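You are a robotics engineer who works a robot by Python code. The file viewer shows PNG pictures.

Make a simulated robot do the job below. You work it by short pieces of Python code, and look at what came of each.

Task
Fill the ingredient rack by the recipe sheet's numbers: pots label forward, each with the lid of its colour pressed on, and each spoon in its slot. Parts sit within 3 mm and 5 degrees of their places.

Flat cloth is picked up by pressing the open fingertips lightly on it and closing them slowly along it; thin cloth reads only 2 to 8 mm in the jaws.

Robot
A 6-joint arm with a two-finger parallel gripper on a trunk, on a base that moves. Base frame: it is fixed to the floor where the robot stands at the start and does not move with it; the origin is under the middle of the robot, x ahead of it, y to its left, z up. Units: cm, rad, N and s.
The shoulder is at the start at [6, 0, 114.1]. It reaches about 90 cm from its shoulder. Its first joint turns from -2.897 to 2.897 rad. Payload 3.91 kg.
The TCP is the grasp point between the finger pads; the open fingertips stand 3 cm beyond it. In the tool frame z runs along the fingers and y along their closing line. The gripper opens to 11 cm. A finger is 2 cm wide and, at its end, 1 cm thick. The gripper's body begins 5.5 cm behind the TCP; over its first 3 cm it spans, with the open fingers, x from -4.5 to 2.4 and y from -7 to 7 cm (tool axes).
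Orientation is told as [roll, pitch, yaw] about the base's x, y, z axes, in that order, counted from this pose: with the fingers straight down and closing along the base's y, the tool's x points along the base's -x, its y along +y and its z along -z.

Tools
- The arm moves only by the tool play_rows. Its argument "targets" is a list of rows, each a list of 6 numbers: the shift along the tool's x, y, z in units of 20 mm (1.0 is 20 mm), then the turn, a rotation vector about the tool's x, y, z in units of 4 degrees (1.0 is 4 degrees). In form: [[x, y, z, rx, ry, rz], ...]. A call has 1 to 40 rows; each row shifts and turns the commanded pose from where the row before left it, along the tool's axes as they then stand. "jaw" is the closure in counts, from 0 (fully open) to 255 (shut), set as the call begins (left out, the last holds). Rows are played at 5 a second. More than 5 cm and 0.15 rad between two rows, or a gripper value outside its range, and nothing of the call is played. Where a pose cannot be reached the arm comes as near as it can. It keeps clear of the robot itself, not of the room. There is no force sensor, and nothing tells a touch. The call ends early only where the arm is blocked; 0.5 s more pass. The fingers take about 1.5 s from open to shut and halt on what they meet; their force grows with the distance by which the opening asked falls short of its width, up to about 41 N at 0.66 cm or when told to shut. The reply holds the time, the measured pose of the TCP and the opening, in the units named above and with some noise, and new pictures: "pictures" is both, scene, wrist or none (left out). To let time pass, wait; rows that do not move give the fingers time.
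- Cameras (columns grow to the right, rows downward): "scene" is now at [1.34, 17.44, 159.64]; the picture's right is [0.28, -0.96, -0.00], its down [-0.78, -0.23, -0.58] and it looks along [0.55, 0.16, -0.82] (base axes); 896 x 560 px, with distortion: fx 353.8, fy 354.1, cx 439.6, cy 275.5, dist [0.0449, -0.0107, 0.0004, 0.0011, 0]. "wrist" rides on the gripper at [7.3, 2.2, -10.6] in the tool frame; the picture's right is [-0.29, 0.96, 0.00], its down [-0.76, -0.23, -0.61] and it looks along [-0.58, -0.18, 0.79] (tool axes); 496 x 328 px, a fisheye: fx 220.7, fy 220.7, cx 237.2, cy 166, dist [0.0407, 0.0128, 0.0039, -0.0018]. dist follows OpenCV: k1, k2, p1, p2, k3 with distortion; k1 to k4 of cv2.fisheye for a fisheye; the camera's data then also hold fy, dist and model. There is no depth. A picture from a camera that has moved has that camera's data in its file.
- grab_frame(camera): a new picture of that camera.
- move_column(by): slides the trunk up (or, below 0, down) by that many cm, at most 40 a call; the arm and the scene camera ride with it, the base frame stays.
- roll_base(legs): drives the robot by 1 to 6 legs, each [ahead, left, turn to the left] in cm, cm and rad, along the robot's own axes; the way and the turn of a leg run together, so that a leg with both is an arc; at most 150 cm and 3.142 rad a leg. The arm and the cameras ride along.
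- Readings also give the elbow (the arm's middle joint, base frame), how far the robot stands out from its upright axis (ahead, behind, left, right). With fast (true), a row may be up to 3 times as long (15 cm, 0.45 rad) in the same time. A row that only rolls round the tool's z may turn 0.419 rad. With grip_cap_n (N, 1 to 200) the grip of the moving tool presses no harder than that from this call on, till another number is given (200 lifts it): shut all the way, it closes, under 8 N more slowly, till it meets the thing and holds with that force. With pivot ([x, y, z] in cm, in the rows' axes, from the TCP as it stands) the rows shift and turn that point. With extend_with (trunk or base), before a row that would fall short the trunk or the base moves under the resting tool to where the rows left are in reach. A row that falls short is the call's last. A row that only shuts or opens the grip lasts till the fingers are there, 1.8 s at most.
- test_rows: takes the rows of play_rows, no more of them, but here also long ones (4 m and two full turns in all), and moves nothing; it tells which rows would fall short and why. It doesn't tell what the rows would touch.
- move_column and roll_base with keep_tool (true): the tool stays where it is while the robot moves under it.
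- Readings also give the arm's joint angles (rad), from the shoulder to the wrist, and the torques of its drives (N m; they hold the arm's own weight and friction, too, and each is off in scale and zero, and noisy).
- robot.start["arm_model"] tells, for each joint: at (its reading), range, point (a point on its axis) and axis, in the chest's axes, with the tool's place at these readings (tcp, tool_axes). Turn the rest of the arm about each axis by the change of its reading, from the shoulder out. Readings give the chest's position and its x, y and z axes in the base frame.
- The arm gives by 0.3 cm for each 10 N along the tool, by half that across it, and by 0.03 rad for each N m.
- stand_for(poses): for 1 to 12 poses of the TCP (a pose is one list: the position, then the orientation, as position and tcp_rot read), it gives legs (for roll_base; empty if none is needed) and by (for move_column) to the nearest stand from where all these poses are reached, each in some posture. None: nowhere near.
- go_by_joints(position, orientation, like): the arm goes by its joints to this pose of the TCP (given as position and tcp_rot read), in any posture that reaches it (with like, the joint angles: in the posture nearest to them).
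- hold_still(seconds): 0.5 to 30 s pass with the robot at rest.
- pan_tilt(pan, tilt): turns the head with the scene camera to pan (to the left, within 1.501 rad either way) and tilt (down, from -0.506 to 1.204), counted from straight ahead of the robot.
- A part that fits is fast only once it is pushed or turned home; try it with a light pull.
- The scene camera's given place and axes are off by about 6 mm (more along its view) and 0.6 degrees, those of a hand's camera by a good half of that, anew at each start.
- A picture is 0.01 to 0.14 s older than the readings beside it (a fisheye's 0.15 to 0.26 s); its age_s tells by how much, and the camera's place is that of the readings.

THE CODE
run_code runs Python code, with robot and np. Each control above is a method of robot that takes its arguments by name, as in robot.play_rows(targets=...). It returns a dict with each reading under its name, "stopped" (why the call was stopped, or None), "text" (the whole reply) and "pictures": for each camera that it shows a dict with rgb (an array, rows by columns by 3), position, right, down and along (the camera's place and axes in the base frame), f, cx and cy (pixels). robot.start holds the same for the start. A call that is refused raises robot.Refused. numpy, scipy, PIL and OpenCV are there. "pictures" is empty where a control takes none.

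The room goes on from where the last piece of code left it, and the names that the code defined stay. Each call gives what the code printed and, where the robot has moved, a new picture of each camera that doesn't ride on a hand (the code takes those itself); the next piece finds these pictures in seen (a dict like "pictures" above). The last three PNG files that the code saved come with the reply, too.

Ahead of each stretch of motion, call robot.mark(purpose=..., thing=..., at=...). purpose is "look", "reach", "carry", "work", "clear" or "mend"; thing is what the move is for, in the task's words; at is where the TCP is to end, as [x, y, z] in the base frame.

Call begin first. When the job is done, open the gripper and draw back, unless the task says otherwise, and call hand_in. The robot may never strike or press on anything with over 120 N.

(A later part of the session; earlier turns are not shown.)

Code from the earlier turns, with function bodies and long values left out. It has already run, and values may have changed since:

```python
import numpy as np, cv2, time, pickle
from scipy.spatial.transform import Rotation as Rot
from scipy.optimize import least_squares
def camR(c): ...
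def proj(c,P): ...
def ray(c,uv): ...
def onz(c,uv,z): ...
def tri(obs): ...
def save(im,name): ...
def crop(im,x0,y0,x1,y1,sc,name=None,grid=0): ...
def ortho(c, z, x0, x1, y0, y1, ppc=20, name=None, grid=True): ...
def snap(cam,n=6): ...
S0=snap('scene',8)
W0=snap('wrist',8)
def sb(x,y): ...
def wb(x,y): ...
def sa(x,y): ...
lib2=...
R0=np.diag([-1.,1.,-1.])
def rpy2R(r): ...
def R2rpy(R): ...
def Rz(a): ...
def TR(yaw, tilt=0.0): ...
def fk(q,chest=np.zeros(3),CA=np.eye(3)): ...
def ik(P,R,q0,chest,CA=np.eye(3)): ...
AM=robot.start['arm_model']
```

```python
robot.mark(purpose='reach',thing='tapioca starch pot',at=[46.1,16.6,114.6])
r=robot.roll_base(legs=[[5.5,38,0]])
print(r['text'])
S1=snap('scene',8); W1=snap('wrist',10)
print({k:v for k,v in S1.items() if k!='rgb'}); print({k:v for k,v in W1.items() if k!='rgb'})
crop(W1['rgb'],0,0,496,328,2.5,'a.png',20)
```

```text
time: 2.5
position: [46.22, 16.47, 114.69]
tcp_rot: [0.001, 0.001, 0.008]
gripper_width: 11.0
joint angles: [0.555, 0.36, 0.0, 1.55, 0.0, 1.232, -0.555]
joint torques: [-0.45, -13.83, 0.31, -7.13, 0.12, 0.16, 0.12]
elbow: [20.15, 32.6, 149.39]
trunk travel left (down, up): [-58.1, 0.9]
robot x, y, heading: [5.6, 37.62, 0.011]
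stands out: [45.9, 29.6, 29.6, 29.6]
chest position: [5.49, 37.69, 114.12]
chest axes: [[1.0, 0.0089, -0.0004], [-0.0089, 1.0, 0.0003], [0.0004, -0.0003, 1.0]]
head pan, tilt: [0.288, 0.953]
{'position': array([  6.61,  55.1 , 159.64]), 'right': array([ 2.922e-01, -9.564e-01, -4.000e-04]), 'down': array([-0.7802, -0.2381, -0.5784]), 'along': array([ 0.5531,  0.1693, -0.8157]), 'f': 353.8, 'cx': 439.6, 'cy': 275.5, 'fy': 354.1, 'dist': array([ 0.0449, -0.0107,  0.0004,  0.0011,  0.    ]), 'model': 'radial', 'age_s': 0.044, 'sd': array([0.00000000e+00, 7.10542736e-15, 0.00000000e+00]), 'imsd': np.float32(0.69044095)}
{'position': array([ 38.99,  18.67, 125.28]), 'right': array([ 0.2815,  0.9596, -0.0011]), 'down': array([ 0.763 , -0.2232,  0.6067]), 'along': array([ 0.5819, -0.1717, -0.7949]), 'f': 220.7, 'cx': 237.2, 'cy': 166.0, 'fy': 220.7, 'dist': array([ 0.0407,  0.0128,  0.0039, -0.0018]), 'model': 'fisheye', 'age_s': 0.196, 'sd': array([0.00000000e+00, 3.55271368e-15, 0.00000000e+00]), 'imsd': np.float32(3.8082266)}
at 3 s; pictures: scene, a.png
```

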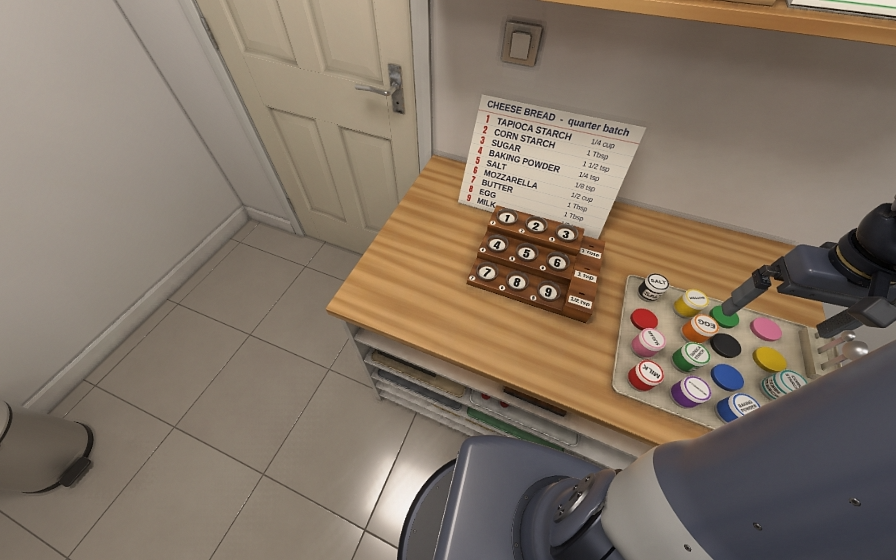

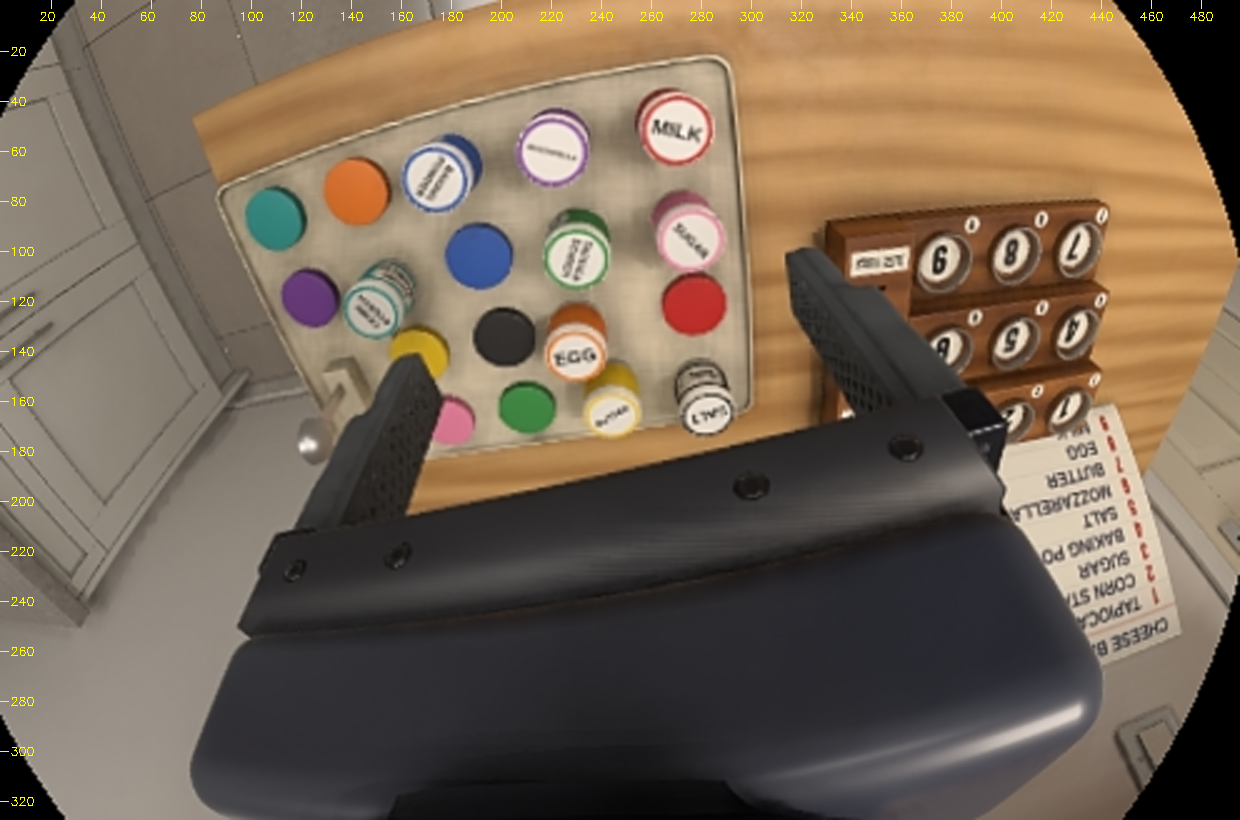

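```python
crop(S1['rgb'],455,195,615,330,7,'a.png',10)
crop(W1['rgb'],145,25,305,185,7,'b.png',10)
crop(W1['rgb'],320,70,455,185,8,'c.png',10)
```

```text
at 3 s; pictures: a.png, b.png, c.png
```

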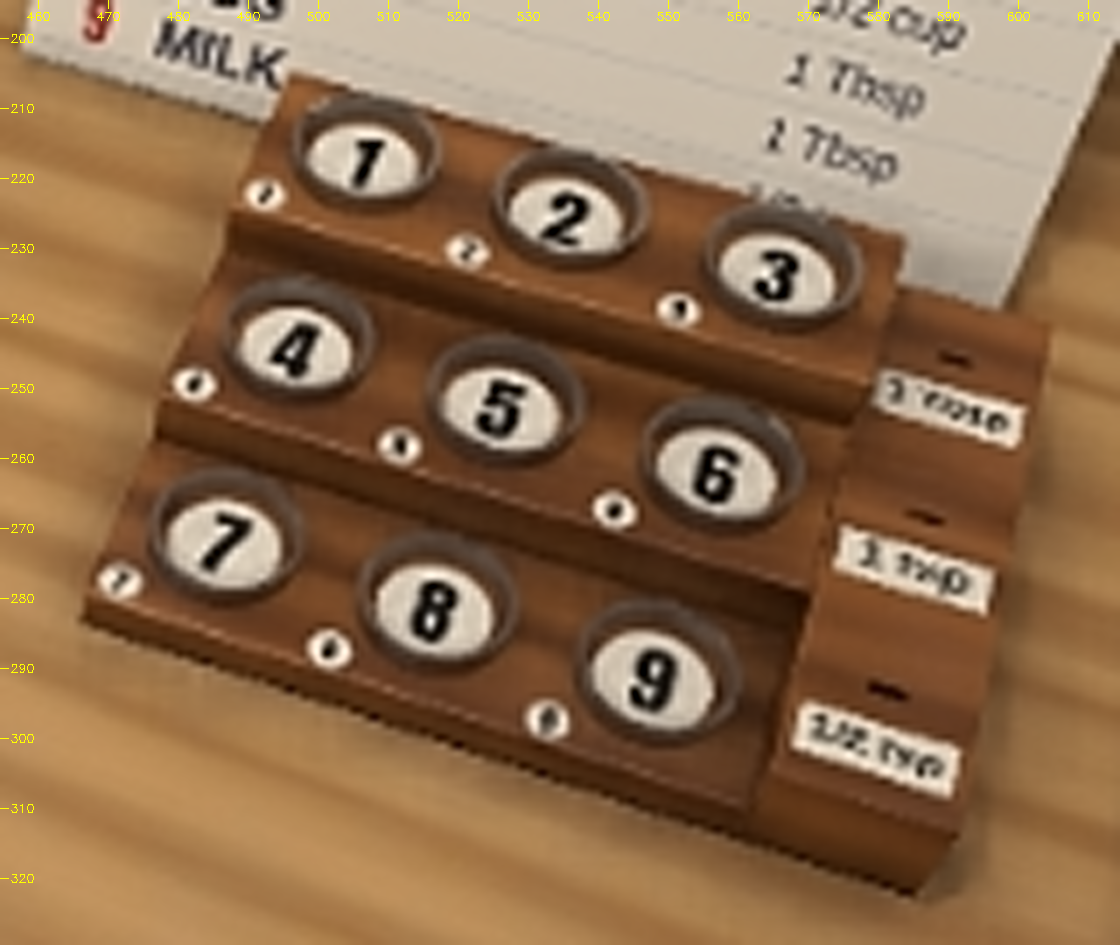

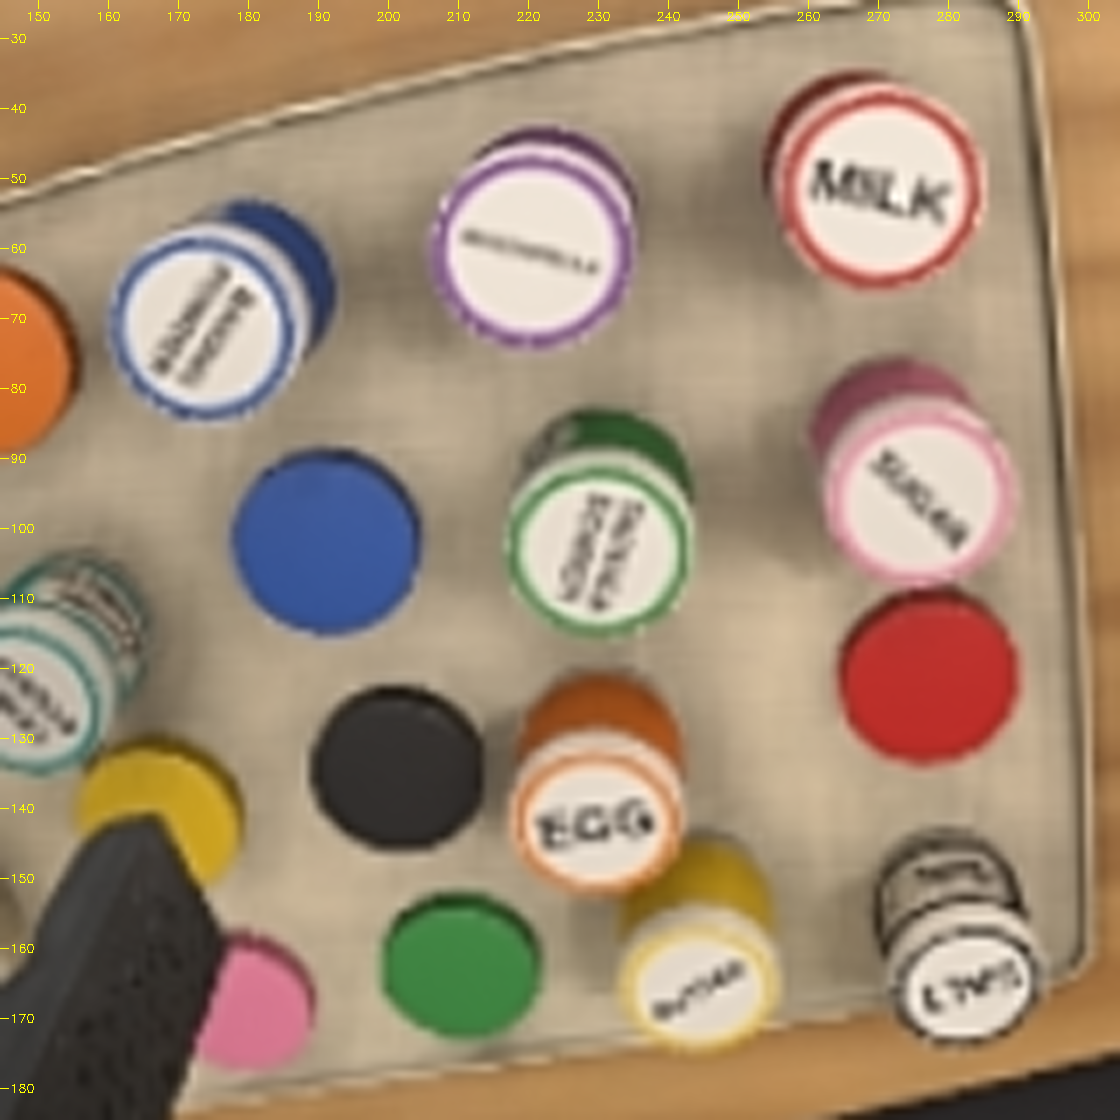

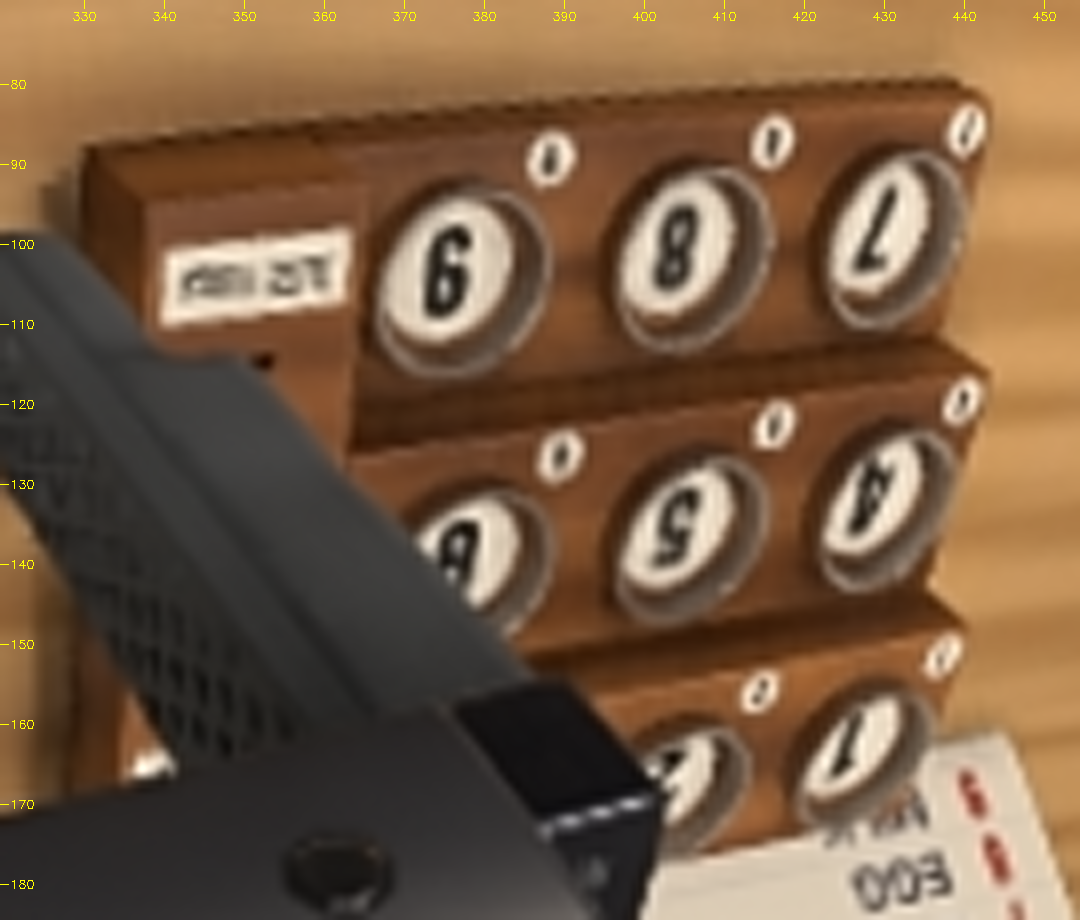

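```python
lib3=r'''
from scipy.ndimage import map_coordinates, gaussian_filter1d
def samp(im,uv):
    if im.ndim==2: return map_coordinates(im,[uv[...,1],uv[...,0]],order=3,mode='nearest',prefilter=True)
    return np.stack([samp(im[...,k],uv) for k in range(im.shape[2])],-1)
def circ(C,r,a): 
    a=np.asarray(a); return np.stack([C[0]+r*np.cos(a),C[1]+r*np.sin(a),C[2]+0*a],-1)
def edges(c,F,C,r,a,w=2.5,thr=0):
    # F: scalar picture that falls outward across the edge
    uv=proj(c,circ(C,r,a)); t=proj(c,circ(C,r,a+.01))-uv; n=np.stack([t[:,1],-t[:,0]],-1); n/=np.linalg.norm(n,axis=1)[:,None]
    n*=np.sign(((uv-proj(c,np.array(C,float)))*n).sum(1))[:,None]
    s=np.arange(-w-1,w+1.01,.1); x0,y0=np.maximum(np.floor(uv.min(0)-w-8),0).astype(int); x1,y1=np.ceil(uv.max(0)+w+8).astype(int)
    v=samp(F[y0:y1,x0:x1],uv[:,None]+n[:,None]*s[None,:,None]-[x0,y0])
    g=-gaussian_filter1d(v,4,axis=1,order=1,mode='nearest')*10; gi=g[:,10:-10]; k=gi.argmax(1); st=gi.max(1)
    ok=(k>0)&(k<gi.shape[1]-1)&(st>thr)
    return (uv+n*s[10:-10][k][:,None])[ok],st[ok]
def cres(c,uv,C,r):
    P=onz(c,uv,C[2]); a=np.arctan2(P[:,1]-C[1],P[:,0]-C[0])
    q=proj(c,circ(C,r,a)); t=proj(c,circ(C,r,a+.001))-q; t/=np.linalg.norm(t,axis=1)[:,None]
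    d=uv-q; return np.abs(d[:,0]*t[:,1]-d[:,1]*t[:,0])*np.sign(np.hypot(P[:,0]-C[0],P[:,1]-C[1])-r)
def findc(c,F,C,r,a,search=1.0,thr=8,freer=True):
    C=np.array(C,float)
    if search>0:
        g=np.arange(-search,search+.01,max(search/12,.04)); D=np.stack(np.meshgrid(g,g,[0.]),-1).reshape(-1,3)
        px=np.linalg.norm(C-c['position'])/c['f']
        def sm(rr):
            uv=proj(c,circ(C,rr,a)[None]+D[:,None]); return map_coordinates(F,[uv[...,1],uv[...,0]],order=1,mode='nearest')
        sc=np.clip(sm(r-.9*px)-sm(r+.9*px),-20,60).mean(1); C=C+D[sc.argmax()]
    for w in (2,1.5,1.2):
        uv,st=edges(c,F,C,r,a,w,thr)
        if len(uv)<6: return None
        s=least_squares(lambda x:np.r_[cres(c,uv,[x[0],x[1],C[2]],x[2]),(x[2]-r)*(2 if freer else 1e3)],[C[0],C[1],r],loss='soft_l1',f_scale=.2)
        C[:2]=s.x[:2]; r=s.x[2]
    e=cres(c,uv,C,r); uv=uv[np.abs(e)<.7]
    return C,r,uv,np.sqrt(np.mean(np.minimum(e**2,.5)))
A48=np.linspace(0,2*np.pi,48,endpoint=False)
def fararc(c,C,half,n=32,near=False):
    b=np.arctan2(C[1]-c['position'][1],C[0]-c['position'][0])+(np.pi if near else 0); return b+np.linspace(-half,half,n)
def white(c): return c['rgb'].min(2).astype(float)
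def corr(c,p):
    # p: shift (cm) and turn (rad) in the camera's own axes
    d=dict(c); R=camR(c); d['position']=c['position']+R.T@p[:3]
    Rn=(R.T@Rot.from_rotvec(p[3:6]).as_matrix()).T; d['right'],d['down'],d['along']=Rn; return d
def overlay(c,curves,box,sc,name,pts=()):
    x0,y0,x1,y1=box; im=crop(c['rgb'],x0,y0,x1,y1,sc,None,10 if sc>3 else 20)
    for cu in curves:
        uv=(proj(c,np.array(cu,float))-[x0,y0]+.5)*sc-.5
        cv2.polylines(im,[np.round(uv*16).astype(np.int32)],False,(0,255,255),1,cv2.LINE_AA,4)
    for p in pts:
        for q in (np.atleast_2d(p)-[x0,y0]+.5)*sc-.5: cv2.circle(im,(int(round(q[0])),int(round(q[1]))),1,(0,255,0),-1)
    if name: save(im,name)
    return im
AC=np.linspace(0,2*np.pi,49)
'''
open('lib3.py','w').write(lib3); exec(lib3)
pot0={'green':(52.18,12.69),'teal':(51.16,-4.26),'pink':(53.3,21.19),'blue':(43.55,5.19),'black':(68.74,19.47),'purple':(44.44,13.61),'yellow':(66.52,11.35),'orange':(60.01,10.18),'red':(45.3,22.01)}
lid0={'green':(66.8,2.7),'teal':(41.7,-11.4),'pink':(66,-5.6),'blue':(51.36,4.34),'black':(59.03,3.5),'purple':(49.33,-12.12),'yellow':(58.2,-4.8),'orange':(42.62,-3.14),'red':(60.9,20.5)}
order=['green','teal','pink','blue','black','purple','yellow','orange','red']
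names=dict(zip(order,['tapioca starch','corn starch','sugar','baking powder','salt','mozzarella','butter','egg','milk']))
V={'S0':S0,'W0':W0,'S1':S1,'W1':W1}
OBS=[]
for vn,c in V.items():
    F=white(c)
    for k,p in pot0.items():
        if vn=='S1' and k in('teal','blue'): continue
        f=findc(c,F,[*p,88.2],2.0,A48,1.2)
        if f: OBS.append((vn,'pot',k,f[2])); print(vn,k,f[0].round(2),round(f[1],2),len(f[2]),round(f[3],2))
overlay(W1,[],(100,25,305,185),5,'a.png',[o[3] for o in OBS if o[0]=='W1'])
overlay(S1,[],(610,260,880,430),4,'b.png',[o[3] for o in OBS if o[0]=='S1'])
```

```text
S0 green [52.19 12.66 88.2 ] 2.02 48 0.1
S0 teal [51.23 -4.4  88.2 ] 2.02 48 0.08
S0 pink [53.19 21.01 88.2 ] 2.13 45 0.37
S0 blue [43.29  5.08 88.2 ] 2.02 48 0.1
S0 black [69.08 19.46 88.2 ] 1.98 48 0.11
S0 purple [44.15 13.47 88.2 ] 2.02 48 0.1
S0 yellow [66.87 11.29 88.2 ] 2.01 47 0.22
S0 orange [60.15 10.06 88.2 ] 2.02 48 0.12
S0 red [45.02 21.9  88.2 ] 2.01 48 0.11
W0 green [52.52 12.85 88.2 ] 1.97 48 0.1
W0 teal [51.62 -3.89 88.2 ] 1.98 48 0.14
W0 pink [53.46 21.1  88.2 ] 2.14 36 0.4
W0 blue [43.86  5.37 88.2 ] 1.99 48 0.1
W0 black [69.01 19.54 88.2 ] 1.92 48 0.13
W0 purple [44.69 13.64 88.2 ] 2.0 47 0.14
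W0 yellow [66.9  11.57 88.2 ] 2.05 38 0.37
W0 orange [60.3  10.31 88.2 ] 1.97 46 0.25
W0 red [45.5  21.88 88.2 ] 1.98 48 0.13
S1 green [51.93 12.42 88.2 ] 2.03 48 0.11
S1 pink [52.81 20.84 88.2 ] 2.04 42 0.13
S1 black [68.83 19.2  88.2 ] 2.01 48 0.14
S1 purple [43.92 13.25 88.2 ] 2.04 48 0.09
S1 yellow [66.57 11.03 88.2 ] 2.0 48 0.17
S1 orange [59.89  9.83 88.2 ] 2.02 46 0.13
S1 red [44.79 21.67 88.2 ] 2.03 48 0.09
W1 green [52.41 13.38 88.2 ] 1.98 48 0.12
W1 teal [51.55 -3.21 88.2 ] 1.96 48 0.11
W1 pink [53.23 21.56 88.2 ] 2.0 46 0.11
W1 blue [43.81  5.95 88.2 ] 1.98 48 0.08
W1 black [68.81 20.05 88.2 ] 1.93 48 0.12
W1 purple [44.61 14.14 88.2 ] 1.98 48 0.08
W1 yellow [66.64 12.11 88.2 ] 1.94 47 0.17
W1 orange [60.15 10.88 88.2 ] 1.96 48 0.14
W1 red [45.42 22.35 88.2 ] 1.99 48 0.08
at 3 s; pictures: a.png, b.png
```

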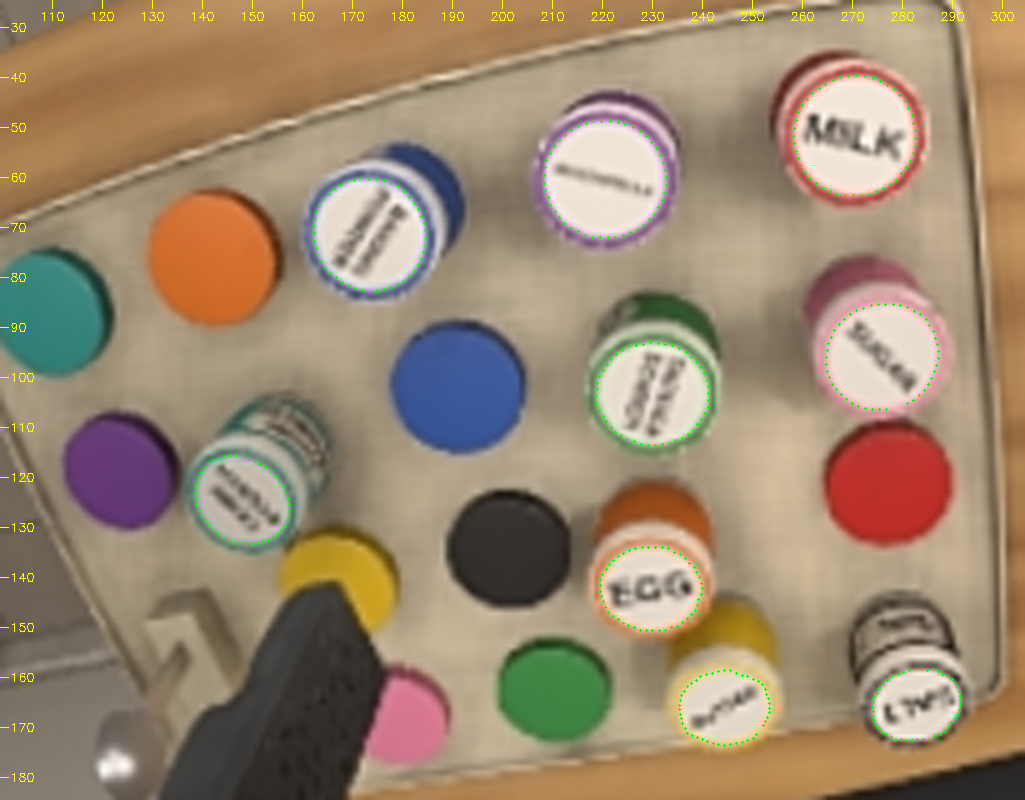

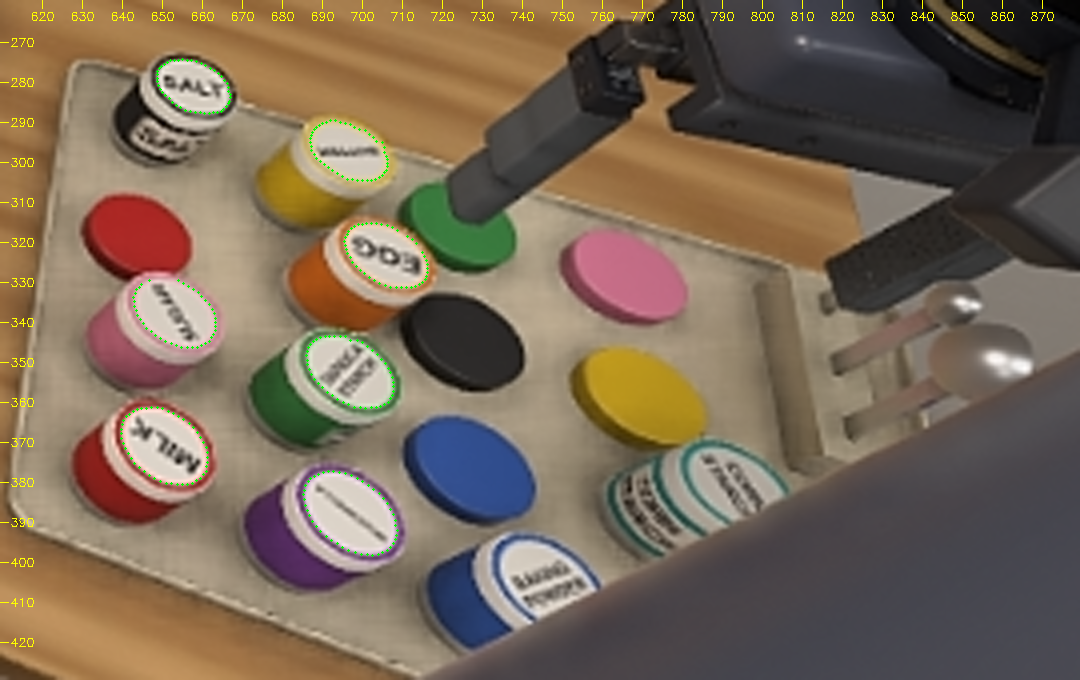

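```python
def s1(x,y): return np.array([455+x/7-.5,195+y/7-.5])
def w1(x,y): return np.array([320+x/8-.5,70+y/8-.5])
stS={1:(263,193),2:(467,251),3:(679,310),4:(194,384),5:(400,446),6:(614,511),7:(120,581),8:(329,649),9:(547,720)}
stW={9:(551,158),8:(773,141),7:(966,128),6:(562,455),5:(775,424),4:(963,400),2:(761,692),1:(944,657)}
stS0={1:(201,640),2:(321,675),3:(447,709),4:(141,761),5:(266,797),6:(393,834),7:(80,885),8:(207,924),9:(336,964)}
for k in stS:
    o=[(S1,s1(*stS[k])),(S0,sa(*stS0[k]))]+([(W1,w1(*stW[k]))] if k in stW else [])
    print(k,*[np.round(x,2).tolist() for x in tri(o)])
for n,a,b,c_ in [('d9',(653,681),(447,270),(408,940)),('d8',(435,611),(677,247),(280,901)),('d7',(224,543),(880,227),(153,861)),('d5',(501,408),(677,520),(337,774))]:
    print(n,*[np.round(x,2).tolist() for x in tri([(S1,s1(*a)),(W1,w1(*b)),(S0,sa(*c_))])])
for n,a,b in [('sheetTL',(481.5,95),(359,65.5)),('sheetTR',(646,127),(494.5,94)),('sheetBL',(457.7,202),(351.5,169)),('tabTL',(327,309),(208.5,259))]:
    print(n,*[np.round(x,2).tolist() for x in tri([(S1,np.array(a)),(S0,np.array(b))])])
# shelf's lower front edge: a line seen in both scene views
def plane(c,a,b):
    n=np.cross(ray(c,a),ray(c,b)); n/=np.linalg.norm(n); return n,n@c['position']
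n0,d0=plane(S0,(580,2),(822,31)); n1,d1=plane(S1,(560,0),(890,43)); print(n0,d0,n1,d1)
for X in (70,75,80,85): print(X,(d0-n0[0]*X-n0[1]*0)/n0[2],(d1-n1[0]*X)/n1[2])
```

```text
1 [75.69, 61.25, 89.09] [[0.03, 0.06], [-0.14, 0.73], [0.25, 0.86]]
2 [74.78, 53.2, 89.26] [[-0.08, 0.1], [0.07, 0.59], [0.34, 0.72]]
3 [73.97, 45.18, 89.54] [[0.11, -0.28], [-0.08, 0.26]]
4 [67.64, 61.93, 86.6] [[-0.13, -0.08], [0.3, 0.54], [0.43, 0.39]]
5 [66.85, 53.86, 86.74] [[0.03, -0.09], [0.04, 0.55], [0.31, 0.48]]
6 [66.04, 45.89, 86.92] [[0.14, -0.26], [-0.1, 0.47], [0.13, 0.25]]
7 [59.76, 62.68, 84.02] [[-0.19, -0.21], [0.46, 0.48], [0.46, 0.13]]
8 [59.03, 54.63, 84.13] [[-0.02, -0.37], [0.19, 0.4], [0.22, -0.03]]
9 [58.25, 46.63, 84.26] [[0.04, -0.49], [0.09, 0.36], [0.09, -0.18]]
d9 [60.89, 43.29, 84.43] [[-0.01, -0.49], [0.23, -0.18], [0.23, 0.4]]
d8 [61.68, 51.25, 84.31] [[-0.04, -0.35], [0.23, -0.07], [0.22, 0.36]]
d7 [62.44, 59.33, 84.26] [[-0.11, -0.22], [0.48, 0.26], [0.36, 0.58]]
d5 [69.5, 50.55, 86.9] [[0.07, 0.23], [0.43, 1.12], [-0.15, 0.78]]
sheetTL [102.53, 72.46, 108.51] [[0.11, -0.47], [-0.04, 0.45]]
sheetTR [98.18, 30.55, 108.75] [[-0.04, 0.08], [0.02, -0.07]]
sheetBL [87.46, 73.92, 82.55] [[0.01, -0.04], [-0.01, 0.04]]
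tabTL [41.23, 95.19, 82.16] [[0.28, -0.53], [-0.29, 0.47]]
[-0.29004991  0.02798058 -0.95660239] -152.61269163940497 [-0.29117232  0.03233449 -0.95612403] -152.77865910789575
70 138.31159014696928 138.4721988164806
75 136.79554801041155 136.94952860117687
80 135.27950587385382 135.42685838587315
85 133.76346373729606 133.9041881705694
at 3 s; pictures: none, as the robot has not moved
```

```python
lib4=r'''
class BA:
    def __init__(s): s.p={}; s.prior={}; s.obs=[]; s.views={}; s.extra=[]
    def add(s,n,v,sd=None): 
        s.p[n]=np.atleast_1d(np.array(v,float)); s.prior[n]=(s.p[n].copy(),None if sd is None else np.ones(len(s.p[n]))*sd)
    def view(s,n,c,sd=(.03,.0012)):
        s.views[n]=c; s.add('v'+n,np.zeros(6),np.r_[[sd[0]]*3,[sd[1]]*3])
    def cam(s,n,p=None):
        p=p or s.p; c=s.views[n]; w=c['model']=='fisheye'
        d=corr(c,p['mw' if w else 'ms']+p['v'+n]); k=p['iw' if w else 'is']
        d['f']=c['f']*(1+k[0]); d['fy']=c['fy']*(1+k[0]); d['cx']=c['cx']+k[1]; d['cy']=c['cy']+k[2]
        return d
    def res(s,p):
        cams={n:s.cam(n,p) for n in s.views}; out=[]
        for vn,fn,uv,w in s.obs:
            C,r=fn(p)
            if r is None: out.append((proj(cams[vn],C)-uv).ravel()*w)
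            else: out.append(cres(cams[vn],uv,C,r)*w)
        return out
    def solve(s,free=None,verbose=True):
        ks=[k for k in s.p if free is None or k in free]; sz=np.cumsum([0]+[len(s.p[k]) for k in ks])
        def un(x): 
            p=dict(s.p); p.update({k:x[sz[i]:sz[i+1]] for i,k in enumerate(ks)}); return p
        def f(x):
            p=un(x); o=np.concatenate(s.res(p)); o=np.sign(o)*np.sqrt(2*(np.sqrt(1+o*o)-1))
            return np.concatenate([o]+[(p[k]-s.prior[k][0])/s.prior[k][1] for k in ks if s.prior[k][1] is not None]+[np.atleast_1d(e(p)) for e in s.extra])
        r=least_squares(f,np.concatenate([s.p[k] for k in ks]),x_scale='jac',max_nfev=15); s.p=un(r.x)
        cov=np.linalg.pinv(r.jac.T@r.jac); sd=np.sqrt(np.diag(cov)); s.sd={k:sd[sz[i]:sz[i+1]] for i,k in enumerate(ks)}
        if verbose: print('cost',r.cost,len(r.fun))
    def show(s,ks):
        for k in ks: print(k,np.round(s.p[k],4 if k[0] in 'mvi' else 3).tolist(),np.round(s.sd.get(k,0),4 if k[0] in 'mvi' else 3).tolist())
def well(p,n,off=(0,0),dz=0):
    x,y,z,yaw,px,py,pz=p['rack']; i=1-(n-1)//3; j=1-(n-1)%3
    return np.array([x,y,z+i*pz+dz])+Rz(yaw)@np.array([i*px+off[0],j*py+off[1],0])
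'''
open('lib4.py','w').write(lib4); exec(lib4)
B=BA()
B.add('mw',np.zeros(6),np.r_[[.25]*3,[.005]*3]); B.add('ms',np.zeros(6),np.r_[.4,.4,.8,[.008]*3])
B.add('iw',np.zeros(3),[.002,.3,.3]); B.add('is',np.zeros(3),[.002,.3,.3])
for n,c in V.items(): B.view(n,c,(.05,.002))
B.add('rack',[69.5,50.5,86.8,-.1,8,8,2.5]); B.add('stick',[-2.9,3.0]); B.add('rr',[2.0,2.0,.8,.8,2.0,2.0,2.75,2.75]); B.add('zz',[88.2,83.8])
for k in order: B.add('P'+k,pot0[k]); B.add('L'+k,lid0[k])
def isw(vn): return int(B.views[vn]['model']=='fisheye')
def addpot(vn,k,uv,w=1.): B.obs.append((vn,(lambda p,k=k,i=isw(vn):(np.r_[p['P'+k],p['zz'][0]],p['rr'][4+i])),uv,w))
def addlid(vn,k,uv,w=1.): B.obs.append((vn,(lambda p,k=k,i=isw(vn):(np.r_[p['L'+k],p['zz'][1]],p['rr'][6+i])),uv,w))
def adddisc(vn,n,uv,w=1.): B.obs.append((vn,(lambda p,n=n,i=isw(vn):(well(p,n),p['rr'][i])),uv,w))
def addstick(vn,n,uv,w=1.): B.obs.append((vn,(lambda p,n=n,i=isw(vn):(well(p,n,p['stick']),p['rr'][2+i])),uv,w))
for vn,_,k,uv in OBS:
    if (vn,k) in [('S0','pink'),('W0','pink'),('W0','yellow')]: continue
    addpot(vn,k,uv,1.5)
for vn,c in V.items():
    F=white(c)
    for n in range(1,10):
        if vn=='W0' or (vn=='W1' and n==3): continue
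        f=findc(c,F,well(B.p,n,B.p['stick']),.8,A48[::2],.9)
        if f: addstick(vn,n,f[2],1.5)
        C=well(B.p,n)
        if vn=='W1' and n in(2,6): continue
        f2=findc(c,F,C,2.0,fararc(c,C,1.9),.9)
        if f2: adddisc(vn,n,f2[2],1.5)
        print(vn,n,f and (f[0].round(2),round(f[1],2),round(f[3],2)),f2 and (f2[0].round(2),round(f2[1],2),round(f2[3],2)))
B.solve(free=[k for k in B.p if k[0]!='L']); B.show(['mw','ms','iw','is','vS0','vS1','vW0','vW1','rack','stick','rr','zz']+['P'+k for k in order])
print([(o[0],round(float(np.sqrt(np.mean(e**2))/o[3]),2)) for o,e in zip(B.obs,B.res(B.p))])
```

```text
S0 1 (array([75.64, 61.17, 89.3 ]), np.float64(0.79), np.float64(0.21)) (array([78.46, 57.87, 89.3 ]), np.float64(2.09), np.float64(0.08))
S0 2 (array([74.94, 53.19, 89.3 ]), np.float64(0.8), np.float64(0.22)) (array([77.76, 49.91, 89.3 ]), np.float64(2.06), np.float64(0.1))
S0 3 (array([74.26, 45.22, 89.3 ]), np.float64(0.8), np.float64(0.25)) (array([77.04, 41.9 , 89.3 ]), np.float64(2.1), np.float64(0.08))
S0 4 (array([67.64, 61.88, 86.8 ]), np.float64(0.81), np.float64(0.17)) (array([70.48, 58.57, 86.8 ]), np.float64(2.08), np.float64(0.07))
S0 5 (array([66.94, 53.87, 86.8 ]), np.float64(0.77), np.float64(0.17)) (array([69.73, 50.57, 86.8 ]), np.float64(2.12), np.float64(0.09))
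S0 6 (array([66.24, 45.93, 86.8 ]), np.float64(0.77), np.float64(0.13)) (array([69.07, 42.62, 86.8 ]), np.float64(2.06), np.float64(0.08))
S0 7 (array([59.69, 62.59, 84.3 ]), np.float64(0.79), np.float64(0.19)) (array([62.48, 59.28, 84.3 ]), np.float64(2.08), np.float64(0.11))
S0 8 (array([58.98, 54.6 , 84.3 ]), np.float64(0.79), np.float64(0.19)) (array([61.71, 51.26, 84.3 ]), np.float64(2.14), np.float64(0.13))
S0 9 (array([58.26, 46.62, 84.3 ]), np.float64(0.79), np.float64(0.13)) (array([61.06, 43.31, 84.3 ]), np.float64(2.08), np.float64(0.08))
S1 1 (array([75.46, 61.14, 89.3 ]), np.float64(0.76), np.float64(0.26)) (array([78.19, 57.83, 89.3 ]), np.float64(2.11), np.float64(0.09))
S1 2 (array([74.73, 53.15, 89.3 ]), np.float64(0.79), np.float64(0.31)) (array([77.51, 49.85, 89.3 ]), np.float64(2.11), np.float64(0.15))
S1 3 (array([74.06, 45.19, 89.3 ]), np.float64(0.77), np.float64(0.29)) (array([76.84, 41.85, 89.3 ]), np.float64(2.08), np.float64(0.06))
S1 4 (array([67.43, 61.83, 86.8 ]), np.float64(0.78), np.float64(0.12)) (array([70.24, 58.52, 86.8 ]), np.float64(2.09), np.float64(0.09))
S1 5 (array([66.73, 53.88, 86.8 ]), np.float64(0.77), np.float64(0.29)) (array([69.49, 50.54, 86.8 ]), np.float64(2.11), np.float64(0.09))
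S1 6 (array([66.06, 45.88, 86.8 ]), np.float64(0.76), np.float64(0.16)) (array([68.81, 42.55, 86.8 ]), np.float64(2.11), np.float64(0.11))
S1 7 (array([59.5 , 62.57, 84.3 ]), np.float64(0.78), np.float64(0.26)) (array([62.24, 59.24, 84.3 ]), np.float64(2.1), np.float64(0.08))
S1 8 (array([58.79, 54.57, 84.3 ]), np.float64(0.78), np.float64(0.16)) (array([61.54, 51.23, 84.3 ]), np.float64(2.09), np.float64(0.12))
S1 9 (array([58.08, 46.58, 84.3 ]), np.float64(0.76), np.float64(0.29)) (array([60.85, 43.27, 84.3 ]), np.float64(2.09), np.float64(0.11))
W1 1 (array([75.11, 60.77, 89.3 ]), np.float64(0.81), np.float64(0.17)) (array([77.91, 57.61, 89.3 ]), np.float64(2.0), np.float64(0.12))
W1 4 (array([67.4 , 61.49, 86.8 ]), np.float64(0.79), np.float64(0.12)) (array([70.13, 58.31, 86.8 ]), np.float64(2.04), np.float64(0.11))
W1 5 (array([66.7, 53.7, 86.8]), np.float64(0.77), np.float64(0.18)) (array([69.53, 50.49, 86.8 ]), np.float64(2.01), np.float64(0.11))
W1 7 (array([59.65, 62.26, 84.3 ]), np.float64(0.8), np.float64(0.14)) (array([62.38, 59.04, 84.3 ]), np.float64(2.03), np.float64(0.2))
W1 8 (array([59. , 54.4, 84.3]), np.float64(0.78), np.float64(0.11)) (array([61.73, 51.17, 84.3 ]), np.float64(2.03), np.float64(0.16))
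W1 9 (array([58.32, 46.58, 84.3 ]), np.float64(0.77), np.float64(0.13)) (array([61.06, 43.36, 84.3 ]), np.float64(2.04), np.float64(0.1))
<string>:28: RuntimeWarning: invalid value encountered in sqrt
cost 77.07991184337965 2900
mw [-0.0101, -0.0449, -0.1428, -0.0031, -0.0014, -0.0022] [0.219, 0.2178, 0.2372, 0.0024, 0.0021, 0.0022]
ms [0.1571, -0.1006, 1.3581, 0.0003, -0.0044, -0.0043] [0.2327, 0.249, 0.3081, 0.0025, 0.0021, 0.0023]
iw [0.0002, 0.0168, -0.0793] [0.0017, 0.2904, 0.2831]
is [-0.0003, -0.053, -0.0945] [0.0018, 0.2904, 0.2895]
vS0 [-0.0, -0.0112, 0.0044, -0.0, -0.0004, -0.0001] [0.0486, 0.0485, 0.0477, 0.0015, 0.0015, 0.0014]
vS1 [0.0025, 0.0096, 0.0009, 0.0, 0.0001, -0.0002] [0.0487, 0.0487, 0.0477, 0.0015, 0.0015, 0.0014]
vW0 [-0.0151, -0.0137, -0.0038, 0.0003, -0.0001, -0.0008] [0.0485, 0.0478, 0.0472, 0.0016, 0.0016, 0.0015]
vW1 [0.0147, 0.0119, -0.0019, -0.0008, -0.0001, 0.0004] [0.0482, 0.0476, 0.0472, 0.0016, 0.0016, 0.0015]
rack [70.181, 51.092, 86.017, -0.082, 7.984, 7.991, 2.502] [0.294, 0.261, 0.268, 0.003, 0.028, 0.025, 0.027]
stick [-3.062, 3.045] [0.022, 0.018]
rr [2.085, 2.078, 0.785, 0.802, 2.006, 2.01, -59627.708, -135366.461] [0.012, 0.018, 0.011, 0.015, 0.008, 0.007, 0.0, nan]
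zz [87.669, 182985.332] [0.261, 0.0]
Pgreen [52.688, 13.19] [0.257, 0.228]
Pteal [51.838, -3.746] [0.257, 0.229]
Ppink [53.501, 21.528] [0.259, 0.23]
Pblue [43.923, 5.613] [0.249, 0.224]
Pblack [69.42, 20.009] [0.285, 0.24]
Ppurple [44.735, 13.961] [0.25, 0.225]
Pyellow [67.236, 11.897] [0.28, 0.237]
Porange [60.601, 10.654] [0.268, 0.232]
Pred [45.546, 22.312] [0.252, 0.227]
[('S0', 0.1), ('S0', 0.08), ('S0', 0.1), ('S0', 0.18), ('S0', 0.12), ('S0', 0.24), ('S0', 0.12), ('S0', 0.12), ('W0', 0.12), ('W0', 0.14), ('W0', 0.1), ('W0', 0.22), ('W0', 0.15), ('W0', 0.21), ('W0', 0.13), ('S1', 0.13), ('S1', 0.11), ('S1', 0.16), ('S1', 0.14), ('S1', 0.18), ('S1', 0.09), ('S1', 0.1), ('W1', 0.12), ('W1', 0.12), ('W1', 0.17), ('W1', 0.1), ('W1', 0.19), ('W1', 0.11), ('W1', 0.2), ('W1', 0.14), ('W1', 0.12), ('S0', 0.21), ('S0', 0.09), ('S0', 0.22), ('S0', 0.13), ('S0', 0.22), ('S0', 0.09), ('S0', 0.19), ('S0', 0.09), ('S0', 0.19), ('S0', 0.12), ('S0', 0.14), ('S0', 0.11), ('S0', 0.19), ('S0', 0.11), ('S0', 0.19), ('S0', 0.17), ('S0', 0.13), ('S0', 0.08), ('S1', 0.25), ('S1', 0.11), ('S1', 0.28), ('S1', 0.09), ('S1', 0.29), ('S1', 0.07), ('S1', 0.13), ('S1', 0.1), ('S1', 0.28), ('S1', 0.12), ('S1', 0.18), ('S1', 0.12), ('S1', 0.26), ('S1', 0.09), ('S1', 0.18), ('S1', 0.13), ('S1', 0.29), ('S1', 0.11), ('W1', 0.2), ('W1', 0.18), ('W1', 0.23), ('W1', 0.14), ('W1', 0.14), ('W1', 0.22), ('W1', 0.15), ('W1', 0.2), ('W1', 0.15), ('W1', 0.16), ('W1', 0.12), ('W1', 0.11), ('W1', 0.15), ('W1', 0.1)]
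at 3 s; pictures: none, as the robot has not moved
```

```python
B.add('rr',[2.085,2.08,.79,.8,2.006,2.01,2.75,2.75],.3); B.add('zz',[87.67,83.2],1.)
for k in order: B.add('L'+k,np.array(lid0[k])+[.5,.4],2.)
B.add('rack',[70.18,51.09,86.02,-.082,8,8,2.5],[2,2,2,.1,.005,.005,.005])
def lidF(c,C):
    uv=proj(c,circ(C,1.0,A48)); col=np.median(samp(c['rgb'].astype(float),uv),0)
    return -np.linalg.norm(c['rgb']-col,axis=2)
vis={'S0':order,'W0':['teal','orange','purple','blue','black','red'],'S1':['pink','red','yellow','black','blue'],'W1':['teal','orange','purple','blue','black','red','green']}
LO=[]
for vn in V:
    c=B.cam(vn)
    for k in vis[vn]:
        C=np.r_[B.p['L'+k],83.2]; f=findc(c,lidF(c,C),C,2.75,fararc(c,C,1.5),.6)
        if f: addlid(vn,k,f[2],1.); LO.append((vn,f[2])); print(vn,k,f[0].round(2),round(f[1],2),len(f[2]),round(f[3],2))
B.solve(); B.show(['mw','ms','rack','rr','zz']+['L'+k for k in order]+['P'+k for k in order])
def toptile(c,C,yaw=0,R=2.6,n=200):
    g=(np.arange(n)+.5)/n*2*R-R; X,Y=np.meshgrid(-g,-g,indexing='ij')
    P=np.stack([X,Y,0*X],-1)@Rz(np.radians(yaw)).T+C; uv=proj(c,P).astype(np.float32)
    return cv2.remap(c['rgb'].astype(np.float32),uv[...,0],uv[...,1],cv2.INTER_CUBIC)
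def textyaw(c,C,y0,span=25):
    t=toptile(c,C,0,2.0,120).max(2); g=(np.arange(120)+.5)/120*4-2; X,Y=np.meshgrid(-g,-g,indexing='ij'); m=np.hypot(X,Y)<1.82
    bg=np.percentile(t[m],80); d=np.clip(bg-t-8,0,None)*m; ys=np.arange(y0-span,y0+span,.25); sc=[]
    for y in ys:
        u=X*np.cos(np.radians(y))+Y*np.sin(np.radians(y)); k=(u[m]+2)*50; k0=np.floor(k).astype(int); f=k-k0
        h=np.bincount(k0,d[m]*(1-f),202)+np.bincount(k0+1,d[m]*f,202); sc.append((gaussian_filter1d(h,3,order=1)**2).sum())
    return ys[int(np.argmax(sc))]
# yaw = direction of the text's top
yaw0={'green':55,'teal':-112,'pink':125,'blue':38,'black':8,'purple':148,'yellow':-160,'orange':175,'red':150}
rows=[]
for vn in ['W1','W0','S1','S0']:
    c=B.cam(vn); ys={k:textyaw(c,np.r_[B.p['P'+k],B.p['zz'][0]],yaw0[k]) for k in order}; print(vn,ys)
    rows.append(np.hstack([toptile(c,np.r_[B.p['P'+k],B.p['zz'][0]],ys[k],n=150) for k in order]))
save(np.vstack(rows),'a.png')
c=dict(B.cam('W1')); P=np.array(r['position']); R=rpy2R(r['tcp_rot'])
fing=[np.array([[1,s*5.5,-4],[1,s*5.5,3],[-1,s*5.5,3],[-1,s*5.5,-4]])@R.T+P for s in(1,-1)]+[np.array([[1,s*5.5,3],[1,s*6.5,3],[1,s*6.5,0]])@R.T+P for s in(1,-1)]
def dens(cu,n=10): return np.concatenate([np.linspace(a,b,n) for a,b in zip(cu[:-1],cu[1:])])
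overlay(c,[dens(f) for f in fing],(110,85,400,225),4,'b.png')
```

```text
S0 green [67.6   3.35 83.2 ] 2.78 32 0.08
S0 teal [ 42.17 -11.01  83.2 ] 2.81 32 0.19
S0 pink [66.98 -5.05 83.2 ] 2.68 22 0.45
S0 blue [51.75  4.89 83.2 ] 2.78 32 0.19
S0 black [59.57  4.14 83.2 ] 2.85 32 0.14
S0 purple [ 50.08 -11.78  83.2 ] 2.83 31 0.13
S0 yellow [58.8  -4.16 83.2 ] 2.82 32 0.14
S0 orange [43.06 -2.7  83.2 ] 2.75 32 0.13
S0 red [61.15 21.   83.2 ] 2.76 32 0.11
W0 teal [ 42.26 -11.19  83.2 ] 2.83 32 0.12
W0 orange [43.03 -2.92 83.2 ] 2.87 32 0.12
W0 purple [ 50.19 -11.95  83.2 ] 2.82 30 0.21
W0 blue [51.79  4.72 83.2 ] 2.77 32 0.13
W0 black [59.7   3.97 83.2 ] 2.75 32 0.16
W0 red [61.14 20.76 83.2 ] 2.78 32 0.08
S1 pink [66.97 -5.   83.2 ] 2.65 27 0.34
S1 red [61.11 21.12 83.2 ] 2.81 32 0.12
S1 yellow [58.86 -4.1  83.2 ] 2.8 31 0.23
S1 black [59.69  4.27 83.2 ] 2.82 32 0.14
S1 blue [51.73  5.   83.2 ] 2.82 32 0.12
W1 teal [ 42.32 -10.94  83.2 ] 2.79 32 0.1
W1 orange [43.12 -2.67 83.2 ] 2.77 32 0.16
W1 purple [ 50.19 -11.69  83.2 ] 2.81 32 0.11
W1 blue [51.8   4.91 83.2 ] 2.82 32 0.11
W1 black [59.66  4.15 83.2 ] 2.82 32 0.12
W1 red [61.19 20.97 83.2 ] 2.77 32 0.13
W1 green [67.63  3.34 83.2 ] 2.75 32 0.11
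cost 91.15609719514988 3780
mw [-0.0305, -0.0557, -0.166, -0.0032, -0.0014, -0.0022] [0.2062, 0.2056, 0.223, 0.0021, 0.0021, 0.0021]
ms [0.1402, -0.1089, 1.3015, 0.0002, -0.0046, -0.0042] [0.2187, 0.2337, 0.2798, 0.0022, 0.002, 0.0022]
rack [70.195, 51.125, 86.002, -0.082, 7.999, 8.0, 2.5] [0.241, 0.227, 0.238, 0.002, 0.005, 0.005, 0.005]
rr [2.087, 2.081, 0.786, 0.803, 2.008, 2.012, 2.805, 2.818] [0.011, 0.017, 0.01, 0.015, 0.006, 0.006, 0.024, 0.022]
zz [87.654, 82.931] [0.232, 0.241]
Lgreen [67.78, 3.274] [0.242, 0.226]
Lteal [42.321, -11.139] [0.229, 0.214]
Lpink [67.018, -5.072] [0.246, 0.228]
Lblue [51.883, 4.815] [0.228, 0.215]
Lblack [59.834, 4.056] [0.232, 0.219]
Lpurple [50.285, -11.922] [0.233, 0.216]
Lyellow [59.026, -4.293] [0.237, 0.222]
Lorange [43.126, -2.762] [0.227, 0.213]
Lred [61.298, 20.993] [0.233, 0.221]
Pgreen [52.685, 13.185] [0.223, 0.213]
Pteal [51.834, -3.766] [0.225, 0.213]
Ppink [53.497, 21.53] [0.224, 0.214]
Pblue [43.912, 5.602] [0.221, 0.21]
Pblack [69.433, 20.011] [0.232, 0.223]
Ppurple [44.724, 13.957] [0.221, 0.21]
Pyellow [67.246, 11.891] [0.23, 0.221]
Porange [60.605, 10.647] [0.226, 0.217]
Pred [45.536, 22.315] [0.222, 0.211]
W1 {'green': np.float64(55.5), 'teal': np.float64(-87.25), 'pink': np.float64(120.5), 'blue': np.float64(35.0), 'black': np.float64(5.25), 'purple': np.float64(147.5), 'yellow': np.float64(-159.25), 'orange': np.float64(177.75), 'red': np.float64(153.75)}
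W0 {'green': np.float64(55.25), 'teal': np.float64(-87.25), 'pink': np.float64(120.5), 'blue': np.float64(35.0), 'black': np.float64(6.5), 'purple': np.float64(147.0), 'yellow': np.float64(-159.75), 'orange': np.float64(173.0), 'red': np.float64(153.5)}
S1 {'green': np.float64(55.0), 'teal': np.float64(-137.0), 'pink': np.float64(121.5), 'blue': np.float64(35.75), 'black': np.float64(3.75), 'purple': np.float64(147.25), 'yellow': np.float64(-160.0), 'orange': np.float64(172.25), 'red': np.float64(153.5)}
S0 {'green': np.float64(54.75), 'teal': np.float64(-104.75), 'pink': np.float64(123.0), 'blue': np.float64(34.5), 'black': np.float64(7.75), 'purple': np.float64(147.75), 'yellow': np.float64(-160.0), 'orange': np.float64(172.0), 'red': np.float64(153.0)}
at 3 s; pictures: a.png, b.png
```

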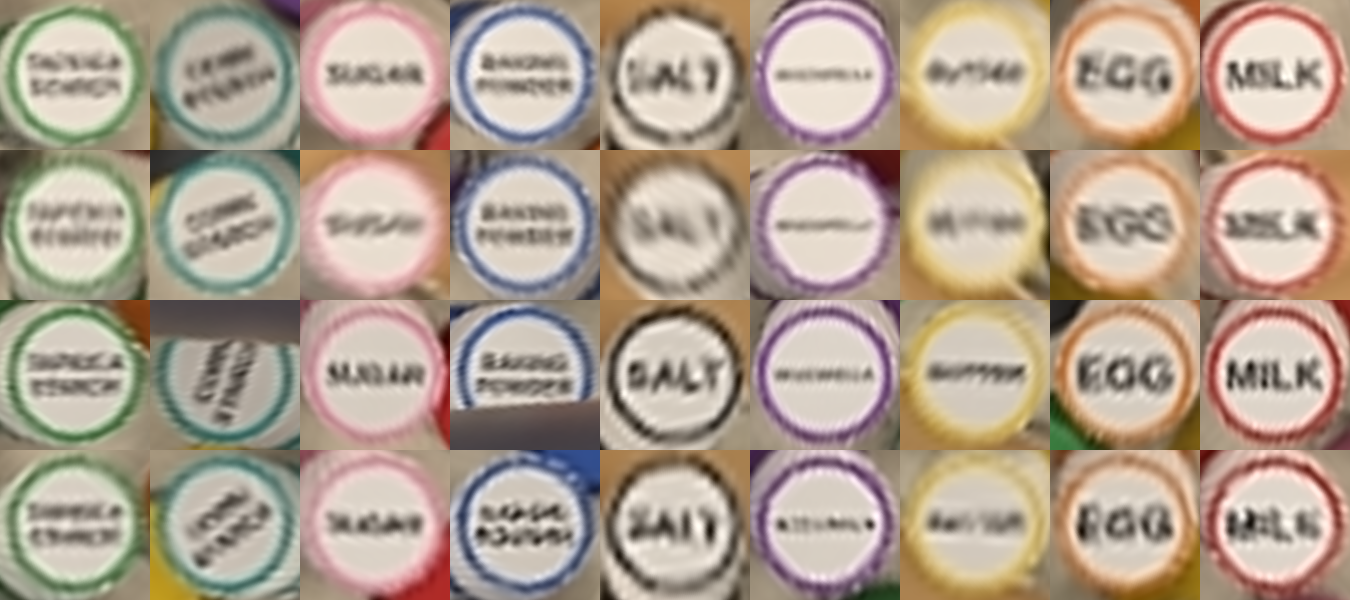

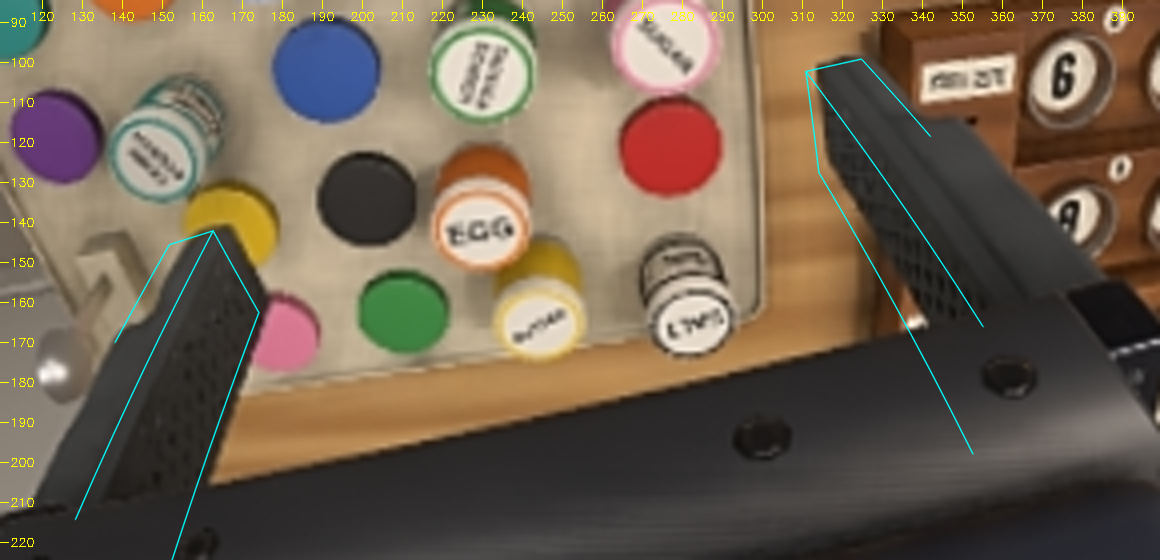

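```python
def lineedges(c,F,P0,P1,n=15,w=4,sign=1):
    P=np.linspace(P0,P1,n); uv=proj(c,P); t=proj(c,P+(np.array(P1)-P0)*.001)-uv; nn=np.stack([t[:,1],-t[:,0]],-1); nn/=np.linalg.norm(nn,axis=1)[:,None]
    s=np.arange(-w-1,w+1.01,.1); v=samp(F,uv[:,None]+nn[:,None]*s[None,:,None])
    g=gaussian_filter1d(v,4,axis=1,order=1,mode='nearest')*10; g=np.abs(g) if sign==0 else g*sign
    k=g[:,10:-10].argmax(1); return uv+nn*s[10:-10][k][:,None]
def toolcam(c,P,R):
    d=dict(c); d['position']=R.T@(c['position']-P)
    for k in('right','down','along'): d[k]=R.T@c[k]
    return d
Pm=np.array(r['position']); Rm=rpy2R(r['tcp_rot']); T1=toolcam(W1,Pm,Rm)
print(T1['position'],T1['right'],T1['down'],T1['along'])
T0=toolcam(W0,np.array(robot.start['position']),rpy2R(robot.start['tcp_rot'])); print(T0['position'],T0['right'],T0['down'],T0['along'])
g=lambda im:255*(np.clip(im,0,255)/255)**.6
a=crop(g(W0['rgb']),120,130,190,215,10,None,10); b=crop(g(W0['rgb']),300,90,370,175,10,None,10); save(np.hstack([a,b]),'a.png')
# side profiles
def billboard(c,C,z0,z1,hw=3.5,ppc=40,front=0):
    d=np.array(C[:2])-c['position'][:2]; d/=np.linalg.norm(d); e=np.array([d[1],-d[0]])
    u=(np.arange(int(2*hw*ppc))+.5)/ppc-hw; z=z1-(np.arange(int((z1-z0)*ppc))+.5)/ppc; U,Z=np.meshgrid(u,z)
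    D=-np.sqrt(np.clip(front**2-U**2,0,None))
    P=np.stack([C[0]+e[0]*U+d[0]*D,C[1]+e[1]*U+d[1]*D,Z],-1); uv=proj(c,P).astype(np.float32)
    o=np.clip(cv2.remap(c['rgb'].astype(np.float32),uv[...,0],uv[...,1],cv2.INTER_CUBIC),0,255).astype(np.uint8)
    for zz in range(int(np.ceil(z0)),int(z1)+1):
        y=int((z1-zz)*ppc); cv2.line(o,(0,y),(12,y),(0,255,255),1); cv2.line(o,(int(hw*ppc)-5,y),(int(hw*ppc)+5,y),(0,255,255),1); cv2.putText(o,str(zz),(0,y-2),0,.35,(0,255,255),1)
    for uu in np.arange(-3,3.1,.5): x=int((uu+hw)*ppc); cv2.line(o,(x,0),(x,10 if uu%1==0 else 5),(0,255,255),1)
    return o
t1=[billboard(B.cam(v),B.p['P'+k],80,89,front=2.5) for v,k in [('S1','red'),('S1','purple'),('S1','black'),('W0','green'),('W0','orange')]]
t2=[billboard(B.cam(v),B.p['L'+k],80,85,front=2.8) for v,k in [('S1','pink'),('S1','blue'),('S1','black'),('W0','red'),('W1','purple')]]
save(np.vstack([np.hstack(t1),np.hstack(t2)]),'b.png')
```

```text
[  7.22275522   2.26835064 -10.58051948] [-0.28916867  0.95731603  0.00176815] [-0.76058292 -0.22868922 -0.60768988] [-0.5813024  -0.17714389  0.79414235]
[  7.2007164    2.14       -10.71280464] [-2.91600654e-01  9.56600000e-01  5.08399649e-04] [-0.75879132 -0.231      -0.6090591 ] [-0.58249341 -0.1781      0.7931179 ]
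at 3 s; pictures: a.png, b.png
```

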